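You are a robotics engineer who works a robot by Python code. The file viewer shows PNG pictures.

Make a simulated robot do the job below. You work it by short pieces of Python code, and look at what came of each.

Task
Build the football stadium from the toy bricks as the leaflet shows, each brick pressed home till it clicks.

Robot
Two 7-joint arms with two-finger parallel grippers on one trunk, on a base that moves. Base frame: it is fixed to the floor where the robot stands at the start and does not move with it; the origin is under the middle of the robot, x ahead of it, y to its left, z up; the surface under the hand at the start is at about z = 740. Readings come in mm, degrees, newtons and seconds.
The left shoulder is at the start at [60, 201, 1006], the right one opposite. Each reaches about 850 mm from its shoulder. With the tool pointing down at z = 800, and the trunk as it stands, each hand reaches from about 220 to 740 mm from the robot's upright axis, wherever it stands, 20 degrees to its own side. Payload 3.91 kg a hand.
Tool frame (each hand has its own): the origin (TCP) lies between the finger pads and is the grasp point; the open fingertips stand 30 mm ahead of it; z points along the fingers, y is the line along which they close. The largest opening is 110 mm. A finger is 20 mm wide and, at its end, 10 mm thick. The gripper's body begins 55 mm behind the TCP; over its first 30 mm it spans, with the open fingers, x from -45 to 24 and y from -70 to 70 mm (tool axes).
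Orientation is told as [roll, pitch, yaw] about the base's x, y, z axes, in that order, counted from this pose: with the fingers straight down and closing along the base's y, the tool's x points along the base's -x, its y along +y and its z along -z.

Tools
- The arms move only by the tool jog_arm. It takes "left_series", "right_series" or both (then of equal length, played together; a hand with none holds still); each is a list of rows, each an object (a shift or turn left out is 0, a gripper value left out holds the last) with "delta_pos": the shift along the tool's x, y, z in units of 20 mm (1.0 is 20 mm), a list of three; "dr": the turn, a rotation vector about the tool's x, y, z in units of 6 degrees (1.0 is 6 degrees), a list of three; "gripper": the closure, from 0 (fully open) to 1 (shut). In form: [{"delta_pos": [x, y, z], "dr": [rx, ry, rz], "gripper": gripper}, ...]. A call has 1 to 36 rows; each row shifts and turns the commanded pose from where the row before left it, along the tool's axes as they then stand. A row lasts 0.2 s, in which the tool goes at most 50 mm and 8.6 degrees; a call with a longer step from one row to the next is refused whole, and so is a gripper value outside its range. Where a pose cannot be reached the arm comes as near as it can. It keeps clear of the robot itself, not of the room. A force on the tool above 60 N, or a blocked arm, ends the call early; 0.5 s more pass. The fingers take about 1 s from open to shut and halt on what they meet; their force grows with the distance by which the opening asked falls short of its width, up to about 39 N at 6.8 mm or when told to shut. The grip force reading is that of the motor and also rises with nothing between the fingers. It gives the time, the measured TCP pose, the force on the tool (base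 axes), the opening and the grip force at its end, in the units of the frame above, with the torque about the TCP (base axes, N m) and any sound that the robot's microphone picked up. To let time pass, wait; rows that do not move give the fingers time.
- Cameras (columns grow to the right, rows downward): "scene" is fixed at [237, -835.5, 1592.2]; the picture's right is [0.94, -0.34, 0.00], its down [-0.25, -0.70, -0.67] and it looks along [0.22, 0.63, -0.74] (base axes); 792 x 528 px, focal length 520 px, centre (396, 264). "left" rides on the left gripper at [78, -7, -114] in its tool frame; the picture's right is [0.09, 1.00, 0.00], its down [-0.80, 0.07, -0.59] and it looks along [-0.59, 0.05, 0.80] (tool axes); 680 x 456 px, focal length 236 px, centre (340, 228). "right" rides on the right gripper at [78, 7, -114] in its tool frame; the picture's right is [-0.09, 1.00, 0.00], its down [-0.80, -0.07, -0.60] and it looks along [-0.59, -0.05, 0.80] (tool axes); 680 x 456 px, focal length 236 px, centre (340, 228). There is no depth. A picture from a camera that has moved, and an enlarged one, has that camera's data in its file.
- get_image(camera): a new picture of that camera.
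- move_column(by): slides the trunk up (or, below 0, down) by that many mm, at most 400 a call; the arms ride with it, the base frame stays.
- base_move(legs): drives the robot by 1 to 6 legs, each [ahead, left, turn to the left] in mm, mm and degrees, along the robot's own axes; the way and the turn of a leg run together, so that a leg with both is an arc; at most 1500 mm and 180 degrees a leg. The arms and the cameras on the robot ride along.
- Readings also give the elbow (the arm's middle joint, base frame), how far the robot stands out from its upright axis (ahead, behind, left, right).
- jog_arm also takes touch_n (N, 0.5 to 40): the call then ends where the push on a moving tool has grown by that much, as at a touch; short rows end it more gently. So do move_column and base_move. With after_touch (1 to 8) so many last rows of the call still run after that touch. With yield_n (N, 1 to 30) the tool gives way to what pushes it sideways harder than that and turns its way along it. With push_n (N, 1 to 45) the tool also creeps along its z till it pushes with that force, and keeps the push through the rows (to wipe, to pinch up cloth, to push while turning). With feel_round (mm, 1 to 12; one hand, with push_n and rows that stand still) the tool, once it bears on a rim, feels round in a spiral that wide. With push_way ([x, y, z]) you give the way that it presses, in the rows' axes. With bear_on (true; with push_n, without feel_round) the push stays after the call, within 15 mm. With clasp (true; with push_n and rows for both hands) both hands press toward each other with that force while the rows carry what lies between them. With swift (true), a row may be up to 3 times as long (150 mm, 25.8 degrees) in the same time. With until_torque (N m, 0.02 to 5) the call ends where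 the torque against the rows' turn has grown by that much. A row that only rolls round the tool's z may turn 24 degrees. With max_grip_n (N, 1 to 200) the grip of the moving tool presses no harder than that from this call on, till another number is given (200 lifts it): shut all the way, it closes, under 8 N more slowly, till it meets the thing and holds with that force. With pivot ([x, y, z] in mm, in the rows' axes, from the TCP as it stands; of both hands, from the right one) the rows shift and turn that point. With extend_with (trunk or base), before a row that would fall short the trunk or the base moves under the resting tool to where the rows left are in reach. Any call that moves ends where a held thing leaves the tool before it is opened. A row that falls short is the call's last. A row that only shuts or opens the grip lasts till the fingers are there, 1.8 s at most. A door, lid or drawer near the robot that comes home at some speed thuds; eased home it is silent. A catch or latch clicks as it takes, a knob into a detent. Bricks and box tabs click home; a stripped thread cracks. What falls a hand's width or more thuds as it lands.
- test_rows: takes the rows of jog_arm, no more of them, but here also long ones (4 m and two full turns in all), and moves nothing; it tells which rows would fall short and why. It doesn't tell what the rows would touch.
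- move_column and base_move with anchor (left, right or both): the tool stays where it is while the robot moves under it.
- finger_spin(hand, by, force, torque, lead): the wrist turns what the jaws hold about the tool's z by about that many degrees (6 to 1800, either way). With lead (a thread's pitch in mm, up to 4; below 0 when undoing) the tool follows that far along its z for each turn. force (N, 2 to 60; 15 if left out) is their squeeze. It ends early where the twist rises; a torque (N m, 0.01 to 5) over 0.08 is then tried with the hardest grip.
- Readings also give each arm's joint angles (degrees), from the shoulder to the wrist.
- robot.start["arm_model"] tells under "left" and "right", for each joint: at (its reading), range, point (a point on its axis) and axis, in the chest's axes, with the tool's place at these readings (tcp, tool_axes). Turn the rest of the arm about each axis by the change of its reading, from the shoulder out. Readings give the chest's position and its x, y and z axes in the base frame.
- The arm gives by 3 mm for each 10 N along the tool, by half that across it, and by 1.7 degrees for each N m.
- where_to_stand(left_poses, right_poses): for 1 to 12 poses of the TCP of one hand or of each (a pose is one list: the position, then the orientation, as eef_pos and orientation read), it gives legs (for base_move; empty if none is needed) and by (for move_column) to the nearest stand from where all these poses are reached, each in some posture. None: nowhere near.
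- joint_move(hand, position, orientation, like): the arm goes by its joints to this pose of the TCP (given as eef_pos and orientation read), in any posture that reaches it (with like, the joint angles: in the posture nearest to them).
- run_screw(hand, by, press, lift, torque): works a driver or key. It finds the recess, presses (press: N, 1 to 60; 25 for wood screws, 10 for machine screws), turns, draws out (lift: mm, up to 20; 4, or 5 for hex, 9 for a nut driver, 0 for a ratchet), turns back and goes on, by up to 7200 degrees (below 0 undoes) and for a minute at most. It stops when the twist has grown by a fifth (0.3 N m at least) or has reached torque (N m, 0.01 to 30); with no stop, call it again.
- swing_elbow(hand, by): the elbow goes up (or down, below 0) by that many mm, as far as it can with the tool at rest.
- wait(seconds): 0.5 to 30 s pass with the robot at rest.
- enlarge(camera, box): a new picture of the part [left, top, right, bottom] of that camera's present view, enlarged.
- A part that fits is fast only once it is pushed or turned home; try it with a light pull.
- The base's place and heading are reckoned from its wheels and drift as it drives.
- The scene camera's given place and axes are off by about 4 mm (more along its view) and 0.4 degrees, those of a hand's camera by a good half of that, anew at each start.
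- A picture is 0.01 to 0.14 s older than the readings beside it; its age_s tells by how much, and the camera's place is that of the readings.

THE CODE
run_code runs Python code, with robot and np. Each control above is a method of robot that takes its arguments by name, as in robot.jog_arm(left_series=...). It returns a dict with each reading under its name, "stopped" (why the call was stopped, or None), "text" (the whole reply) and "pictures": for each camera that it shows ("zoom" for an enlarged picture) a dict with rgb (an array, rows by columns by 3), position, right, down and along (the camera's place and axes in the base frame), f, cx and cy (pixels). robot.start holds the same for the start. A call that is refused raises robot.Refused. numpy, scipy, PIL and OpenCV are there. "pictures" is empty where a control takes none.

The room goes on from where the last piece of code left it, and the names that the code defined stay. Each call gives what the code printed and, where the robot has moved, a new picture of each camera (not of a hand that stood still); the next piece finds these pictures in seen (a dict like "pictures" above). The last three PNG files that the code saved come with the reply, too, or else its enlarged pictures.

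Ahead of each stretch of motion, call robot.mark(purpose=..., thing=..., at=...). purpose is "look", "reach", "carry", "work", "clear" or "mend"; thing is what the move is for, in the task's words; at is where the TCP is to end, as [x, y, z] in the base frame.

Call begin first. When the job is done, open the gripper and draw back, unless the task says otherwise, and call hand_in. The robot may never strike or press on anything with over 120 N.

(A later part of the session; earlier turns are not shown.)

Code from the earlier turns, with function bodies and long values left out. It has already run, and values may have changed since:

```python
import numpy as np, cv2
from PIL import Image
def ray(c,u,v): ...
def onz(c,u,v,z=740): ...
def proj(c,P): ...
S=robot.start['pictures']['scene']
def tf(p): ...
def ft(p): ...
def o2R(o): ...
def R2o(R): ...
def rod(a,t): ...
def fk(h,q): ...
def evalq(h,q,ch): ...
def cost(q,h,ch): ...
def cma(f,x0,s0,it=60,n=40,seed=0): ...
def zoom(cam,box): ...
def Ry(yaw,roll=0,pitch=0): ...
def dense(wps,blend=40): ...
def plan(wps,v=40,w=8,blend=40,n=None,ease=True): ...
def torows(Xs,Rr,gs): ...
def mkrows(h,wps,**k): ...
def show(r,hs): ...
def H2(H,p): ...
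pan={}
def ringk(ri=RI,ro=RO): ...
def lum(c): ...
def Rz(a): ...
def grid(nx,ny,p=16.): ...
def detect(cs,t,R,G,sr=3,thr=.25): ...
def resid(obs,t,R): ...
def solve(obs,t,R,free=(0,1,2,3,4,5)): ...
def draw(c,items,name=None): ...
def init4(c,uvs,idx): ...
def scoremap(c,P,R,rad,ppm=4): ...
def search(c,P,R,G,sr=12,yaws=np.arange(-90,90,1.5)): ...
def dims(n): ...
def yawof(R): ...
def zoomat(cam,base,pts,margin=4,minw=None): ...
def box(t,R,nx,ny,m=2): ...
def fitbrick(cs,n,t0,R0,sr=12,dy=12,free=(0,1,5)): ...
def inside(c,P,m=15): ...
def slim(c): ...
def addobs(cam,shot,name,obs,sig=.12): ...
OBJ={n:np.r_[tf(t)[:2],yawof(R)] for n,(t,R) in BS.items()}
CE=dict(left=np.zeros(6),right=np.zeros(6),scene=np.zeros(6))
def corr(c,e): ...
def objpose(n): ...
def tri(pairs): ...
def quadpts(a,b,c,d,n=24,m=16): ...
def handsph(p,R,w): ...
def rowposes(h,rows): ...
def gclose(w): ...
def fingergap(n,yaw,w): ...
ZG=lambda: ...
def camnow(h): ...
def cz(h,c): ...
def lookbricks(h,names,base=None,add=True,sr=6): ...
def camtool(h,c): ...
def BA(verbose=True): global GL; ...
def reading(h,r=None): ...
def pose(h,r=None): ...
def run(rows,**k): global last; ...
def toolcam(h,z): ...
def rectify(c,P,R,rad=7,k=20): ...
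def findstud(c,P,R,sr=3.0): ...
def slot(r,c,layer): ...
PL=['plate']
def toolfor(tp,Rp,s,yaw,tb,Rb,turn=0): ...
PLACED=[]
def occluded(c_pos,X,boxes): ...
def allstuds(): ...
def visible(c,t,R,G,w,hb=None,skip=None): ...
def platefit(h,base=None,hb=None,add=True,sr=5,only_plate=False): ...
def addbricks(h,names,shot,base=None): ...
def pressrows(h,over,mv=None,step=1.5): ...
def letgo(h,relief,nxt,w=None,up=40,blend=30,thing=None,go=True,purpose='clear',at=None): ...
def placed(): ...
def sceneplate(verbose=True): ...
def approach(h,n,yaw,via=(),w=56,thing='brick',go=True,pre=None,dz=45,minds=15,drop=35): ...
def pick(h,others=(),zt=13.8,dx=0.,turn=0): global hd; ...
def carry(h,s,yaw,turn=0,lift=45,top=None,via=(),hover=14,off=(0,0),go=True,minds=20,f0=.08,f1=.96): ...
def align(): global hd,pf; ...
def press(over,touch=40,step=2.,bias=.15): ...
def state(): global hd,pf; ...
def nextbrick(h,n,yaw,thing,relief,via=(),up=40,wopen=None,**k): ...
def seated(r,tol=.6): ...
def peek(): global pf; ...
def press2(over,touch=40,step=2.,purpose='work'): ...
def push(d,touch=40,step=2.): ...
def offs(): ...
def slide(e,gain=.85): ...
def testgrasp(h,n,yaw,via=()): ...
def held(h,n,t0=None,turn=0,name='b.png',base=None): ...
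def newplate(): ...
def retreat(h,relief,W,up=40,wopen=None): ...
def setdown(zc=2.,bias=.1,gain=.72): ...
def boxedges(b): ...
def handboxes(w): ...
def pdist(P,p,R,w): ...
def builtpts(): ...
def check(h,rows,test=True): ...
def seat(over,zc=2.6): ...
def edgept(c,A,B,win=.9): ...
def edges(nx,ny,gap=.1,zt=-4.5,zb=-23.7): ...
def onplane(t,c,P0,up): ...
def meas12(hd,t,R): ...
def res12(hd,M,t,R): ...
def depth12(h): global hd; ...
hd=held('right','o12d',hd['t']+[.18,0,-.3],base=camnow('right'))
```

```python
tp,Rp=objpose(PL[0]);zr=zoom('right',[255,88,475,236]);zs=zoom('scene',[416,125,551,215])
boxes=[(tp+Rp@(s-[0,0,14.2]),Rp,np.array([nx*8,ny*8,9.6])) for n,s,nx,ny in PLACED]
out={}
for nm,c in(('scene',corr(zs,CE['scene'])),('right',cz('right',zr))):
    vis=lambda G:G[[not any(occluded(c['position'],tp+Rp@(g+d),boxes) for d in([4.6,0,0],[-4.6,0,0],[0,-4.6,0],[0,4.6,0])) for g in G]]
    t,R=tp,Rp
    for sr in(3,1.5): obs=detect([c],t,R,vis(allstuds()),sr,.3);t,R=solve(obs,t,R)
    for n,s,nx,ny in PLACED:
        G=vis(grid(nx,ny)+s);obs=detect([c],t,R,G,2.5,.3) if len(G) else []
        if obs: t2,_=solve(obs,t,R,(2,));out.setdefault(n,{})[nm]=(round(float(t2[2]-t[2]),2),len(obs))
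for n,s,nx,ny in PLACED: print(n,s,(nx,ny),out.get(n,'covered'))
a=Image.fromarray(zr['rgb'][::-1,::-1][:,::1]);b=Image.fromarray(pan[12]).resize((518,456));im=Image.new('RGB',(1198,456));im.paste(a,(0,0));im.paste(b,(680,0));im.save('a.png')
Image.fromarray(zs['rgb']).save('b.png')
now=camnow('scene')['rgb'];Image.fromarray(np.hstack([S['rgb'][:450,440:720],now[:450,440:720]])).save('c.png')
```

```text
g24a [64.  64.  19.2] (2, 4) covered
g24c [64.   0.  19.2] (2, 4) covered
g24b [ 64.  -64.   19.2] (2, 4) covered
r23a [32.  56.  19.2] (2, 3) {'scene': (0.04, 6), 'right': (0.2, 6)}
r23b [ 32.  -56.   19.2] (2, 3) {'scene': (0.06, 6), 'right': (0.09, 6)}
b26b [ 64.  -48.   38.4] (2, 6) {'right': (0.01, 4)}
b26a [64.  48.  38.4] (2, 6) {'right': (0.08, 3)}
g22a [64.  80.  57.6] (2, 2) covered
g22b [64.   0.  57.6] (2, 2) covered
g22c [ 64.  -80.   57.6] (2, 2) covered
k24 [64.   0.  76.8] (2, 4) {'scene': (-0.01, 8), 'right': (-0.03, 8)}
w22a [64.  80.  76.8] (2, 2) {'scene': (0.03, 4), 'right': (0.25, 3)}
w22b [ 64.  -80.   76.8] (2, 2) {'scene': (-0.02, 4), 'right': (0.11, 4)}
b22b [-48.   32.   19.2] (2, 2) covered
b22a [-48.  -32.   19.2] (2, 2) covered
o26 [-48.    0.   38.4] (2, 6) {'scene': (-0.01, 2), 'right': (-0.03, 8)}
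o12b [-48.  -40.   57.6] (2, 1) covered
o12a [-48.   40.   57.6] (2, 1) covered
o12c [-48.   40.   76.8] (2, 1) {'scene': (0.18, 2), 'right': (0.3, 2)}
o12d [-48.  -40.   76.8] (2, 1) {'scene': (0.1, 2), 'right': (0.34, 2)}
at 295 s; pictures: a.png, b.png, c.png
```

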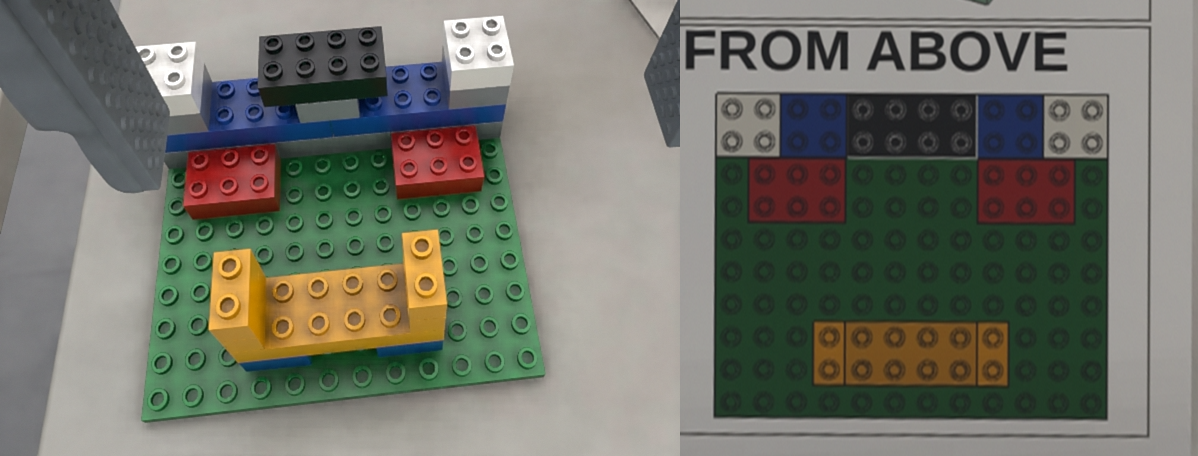

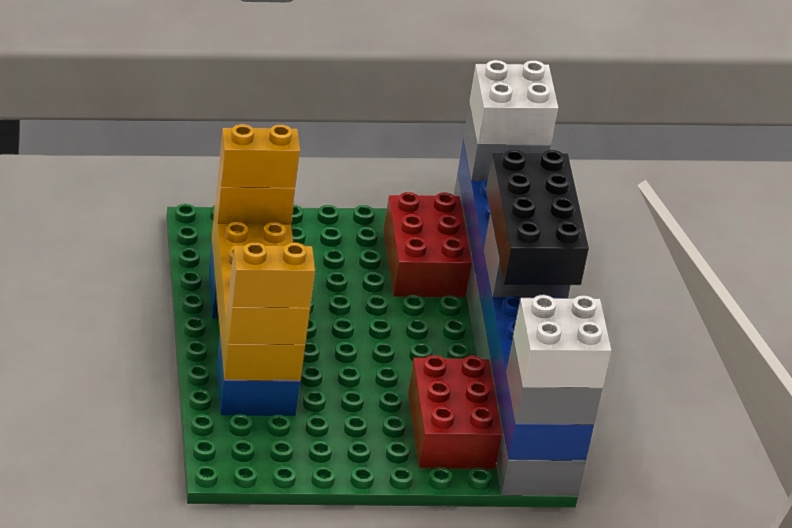

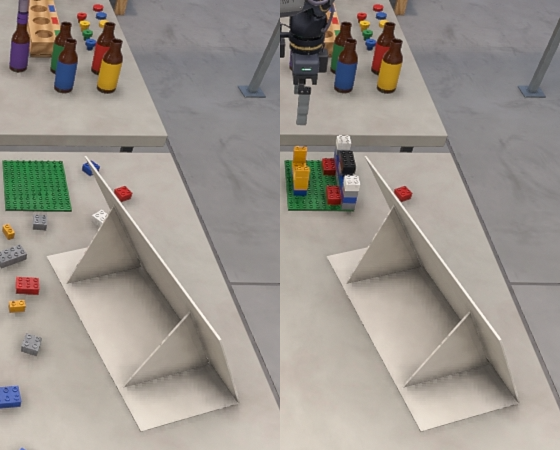

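Request:
hand_in()

```text
Handed in.
```

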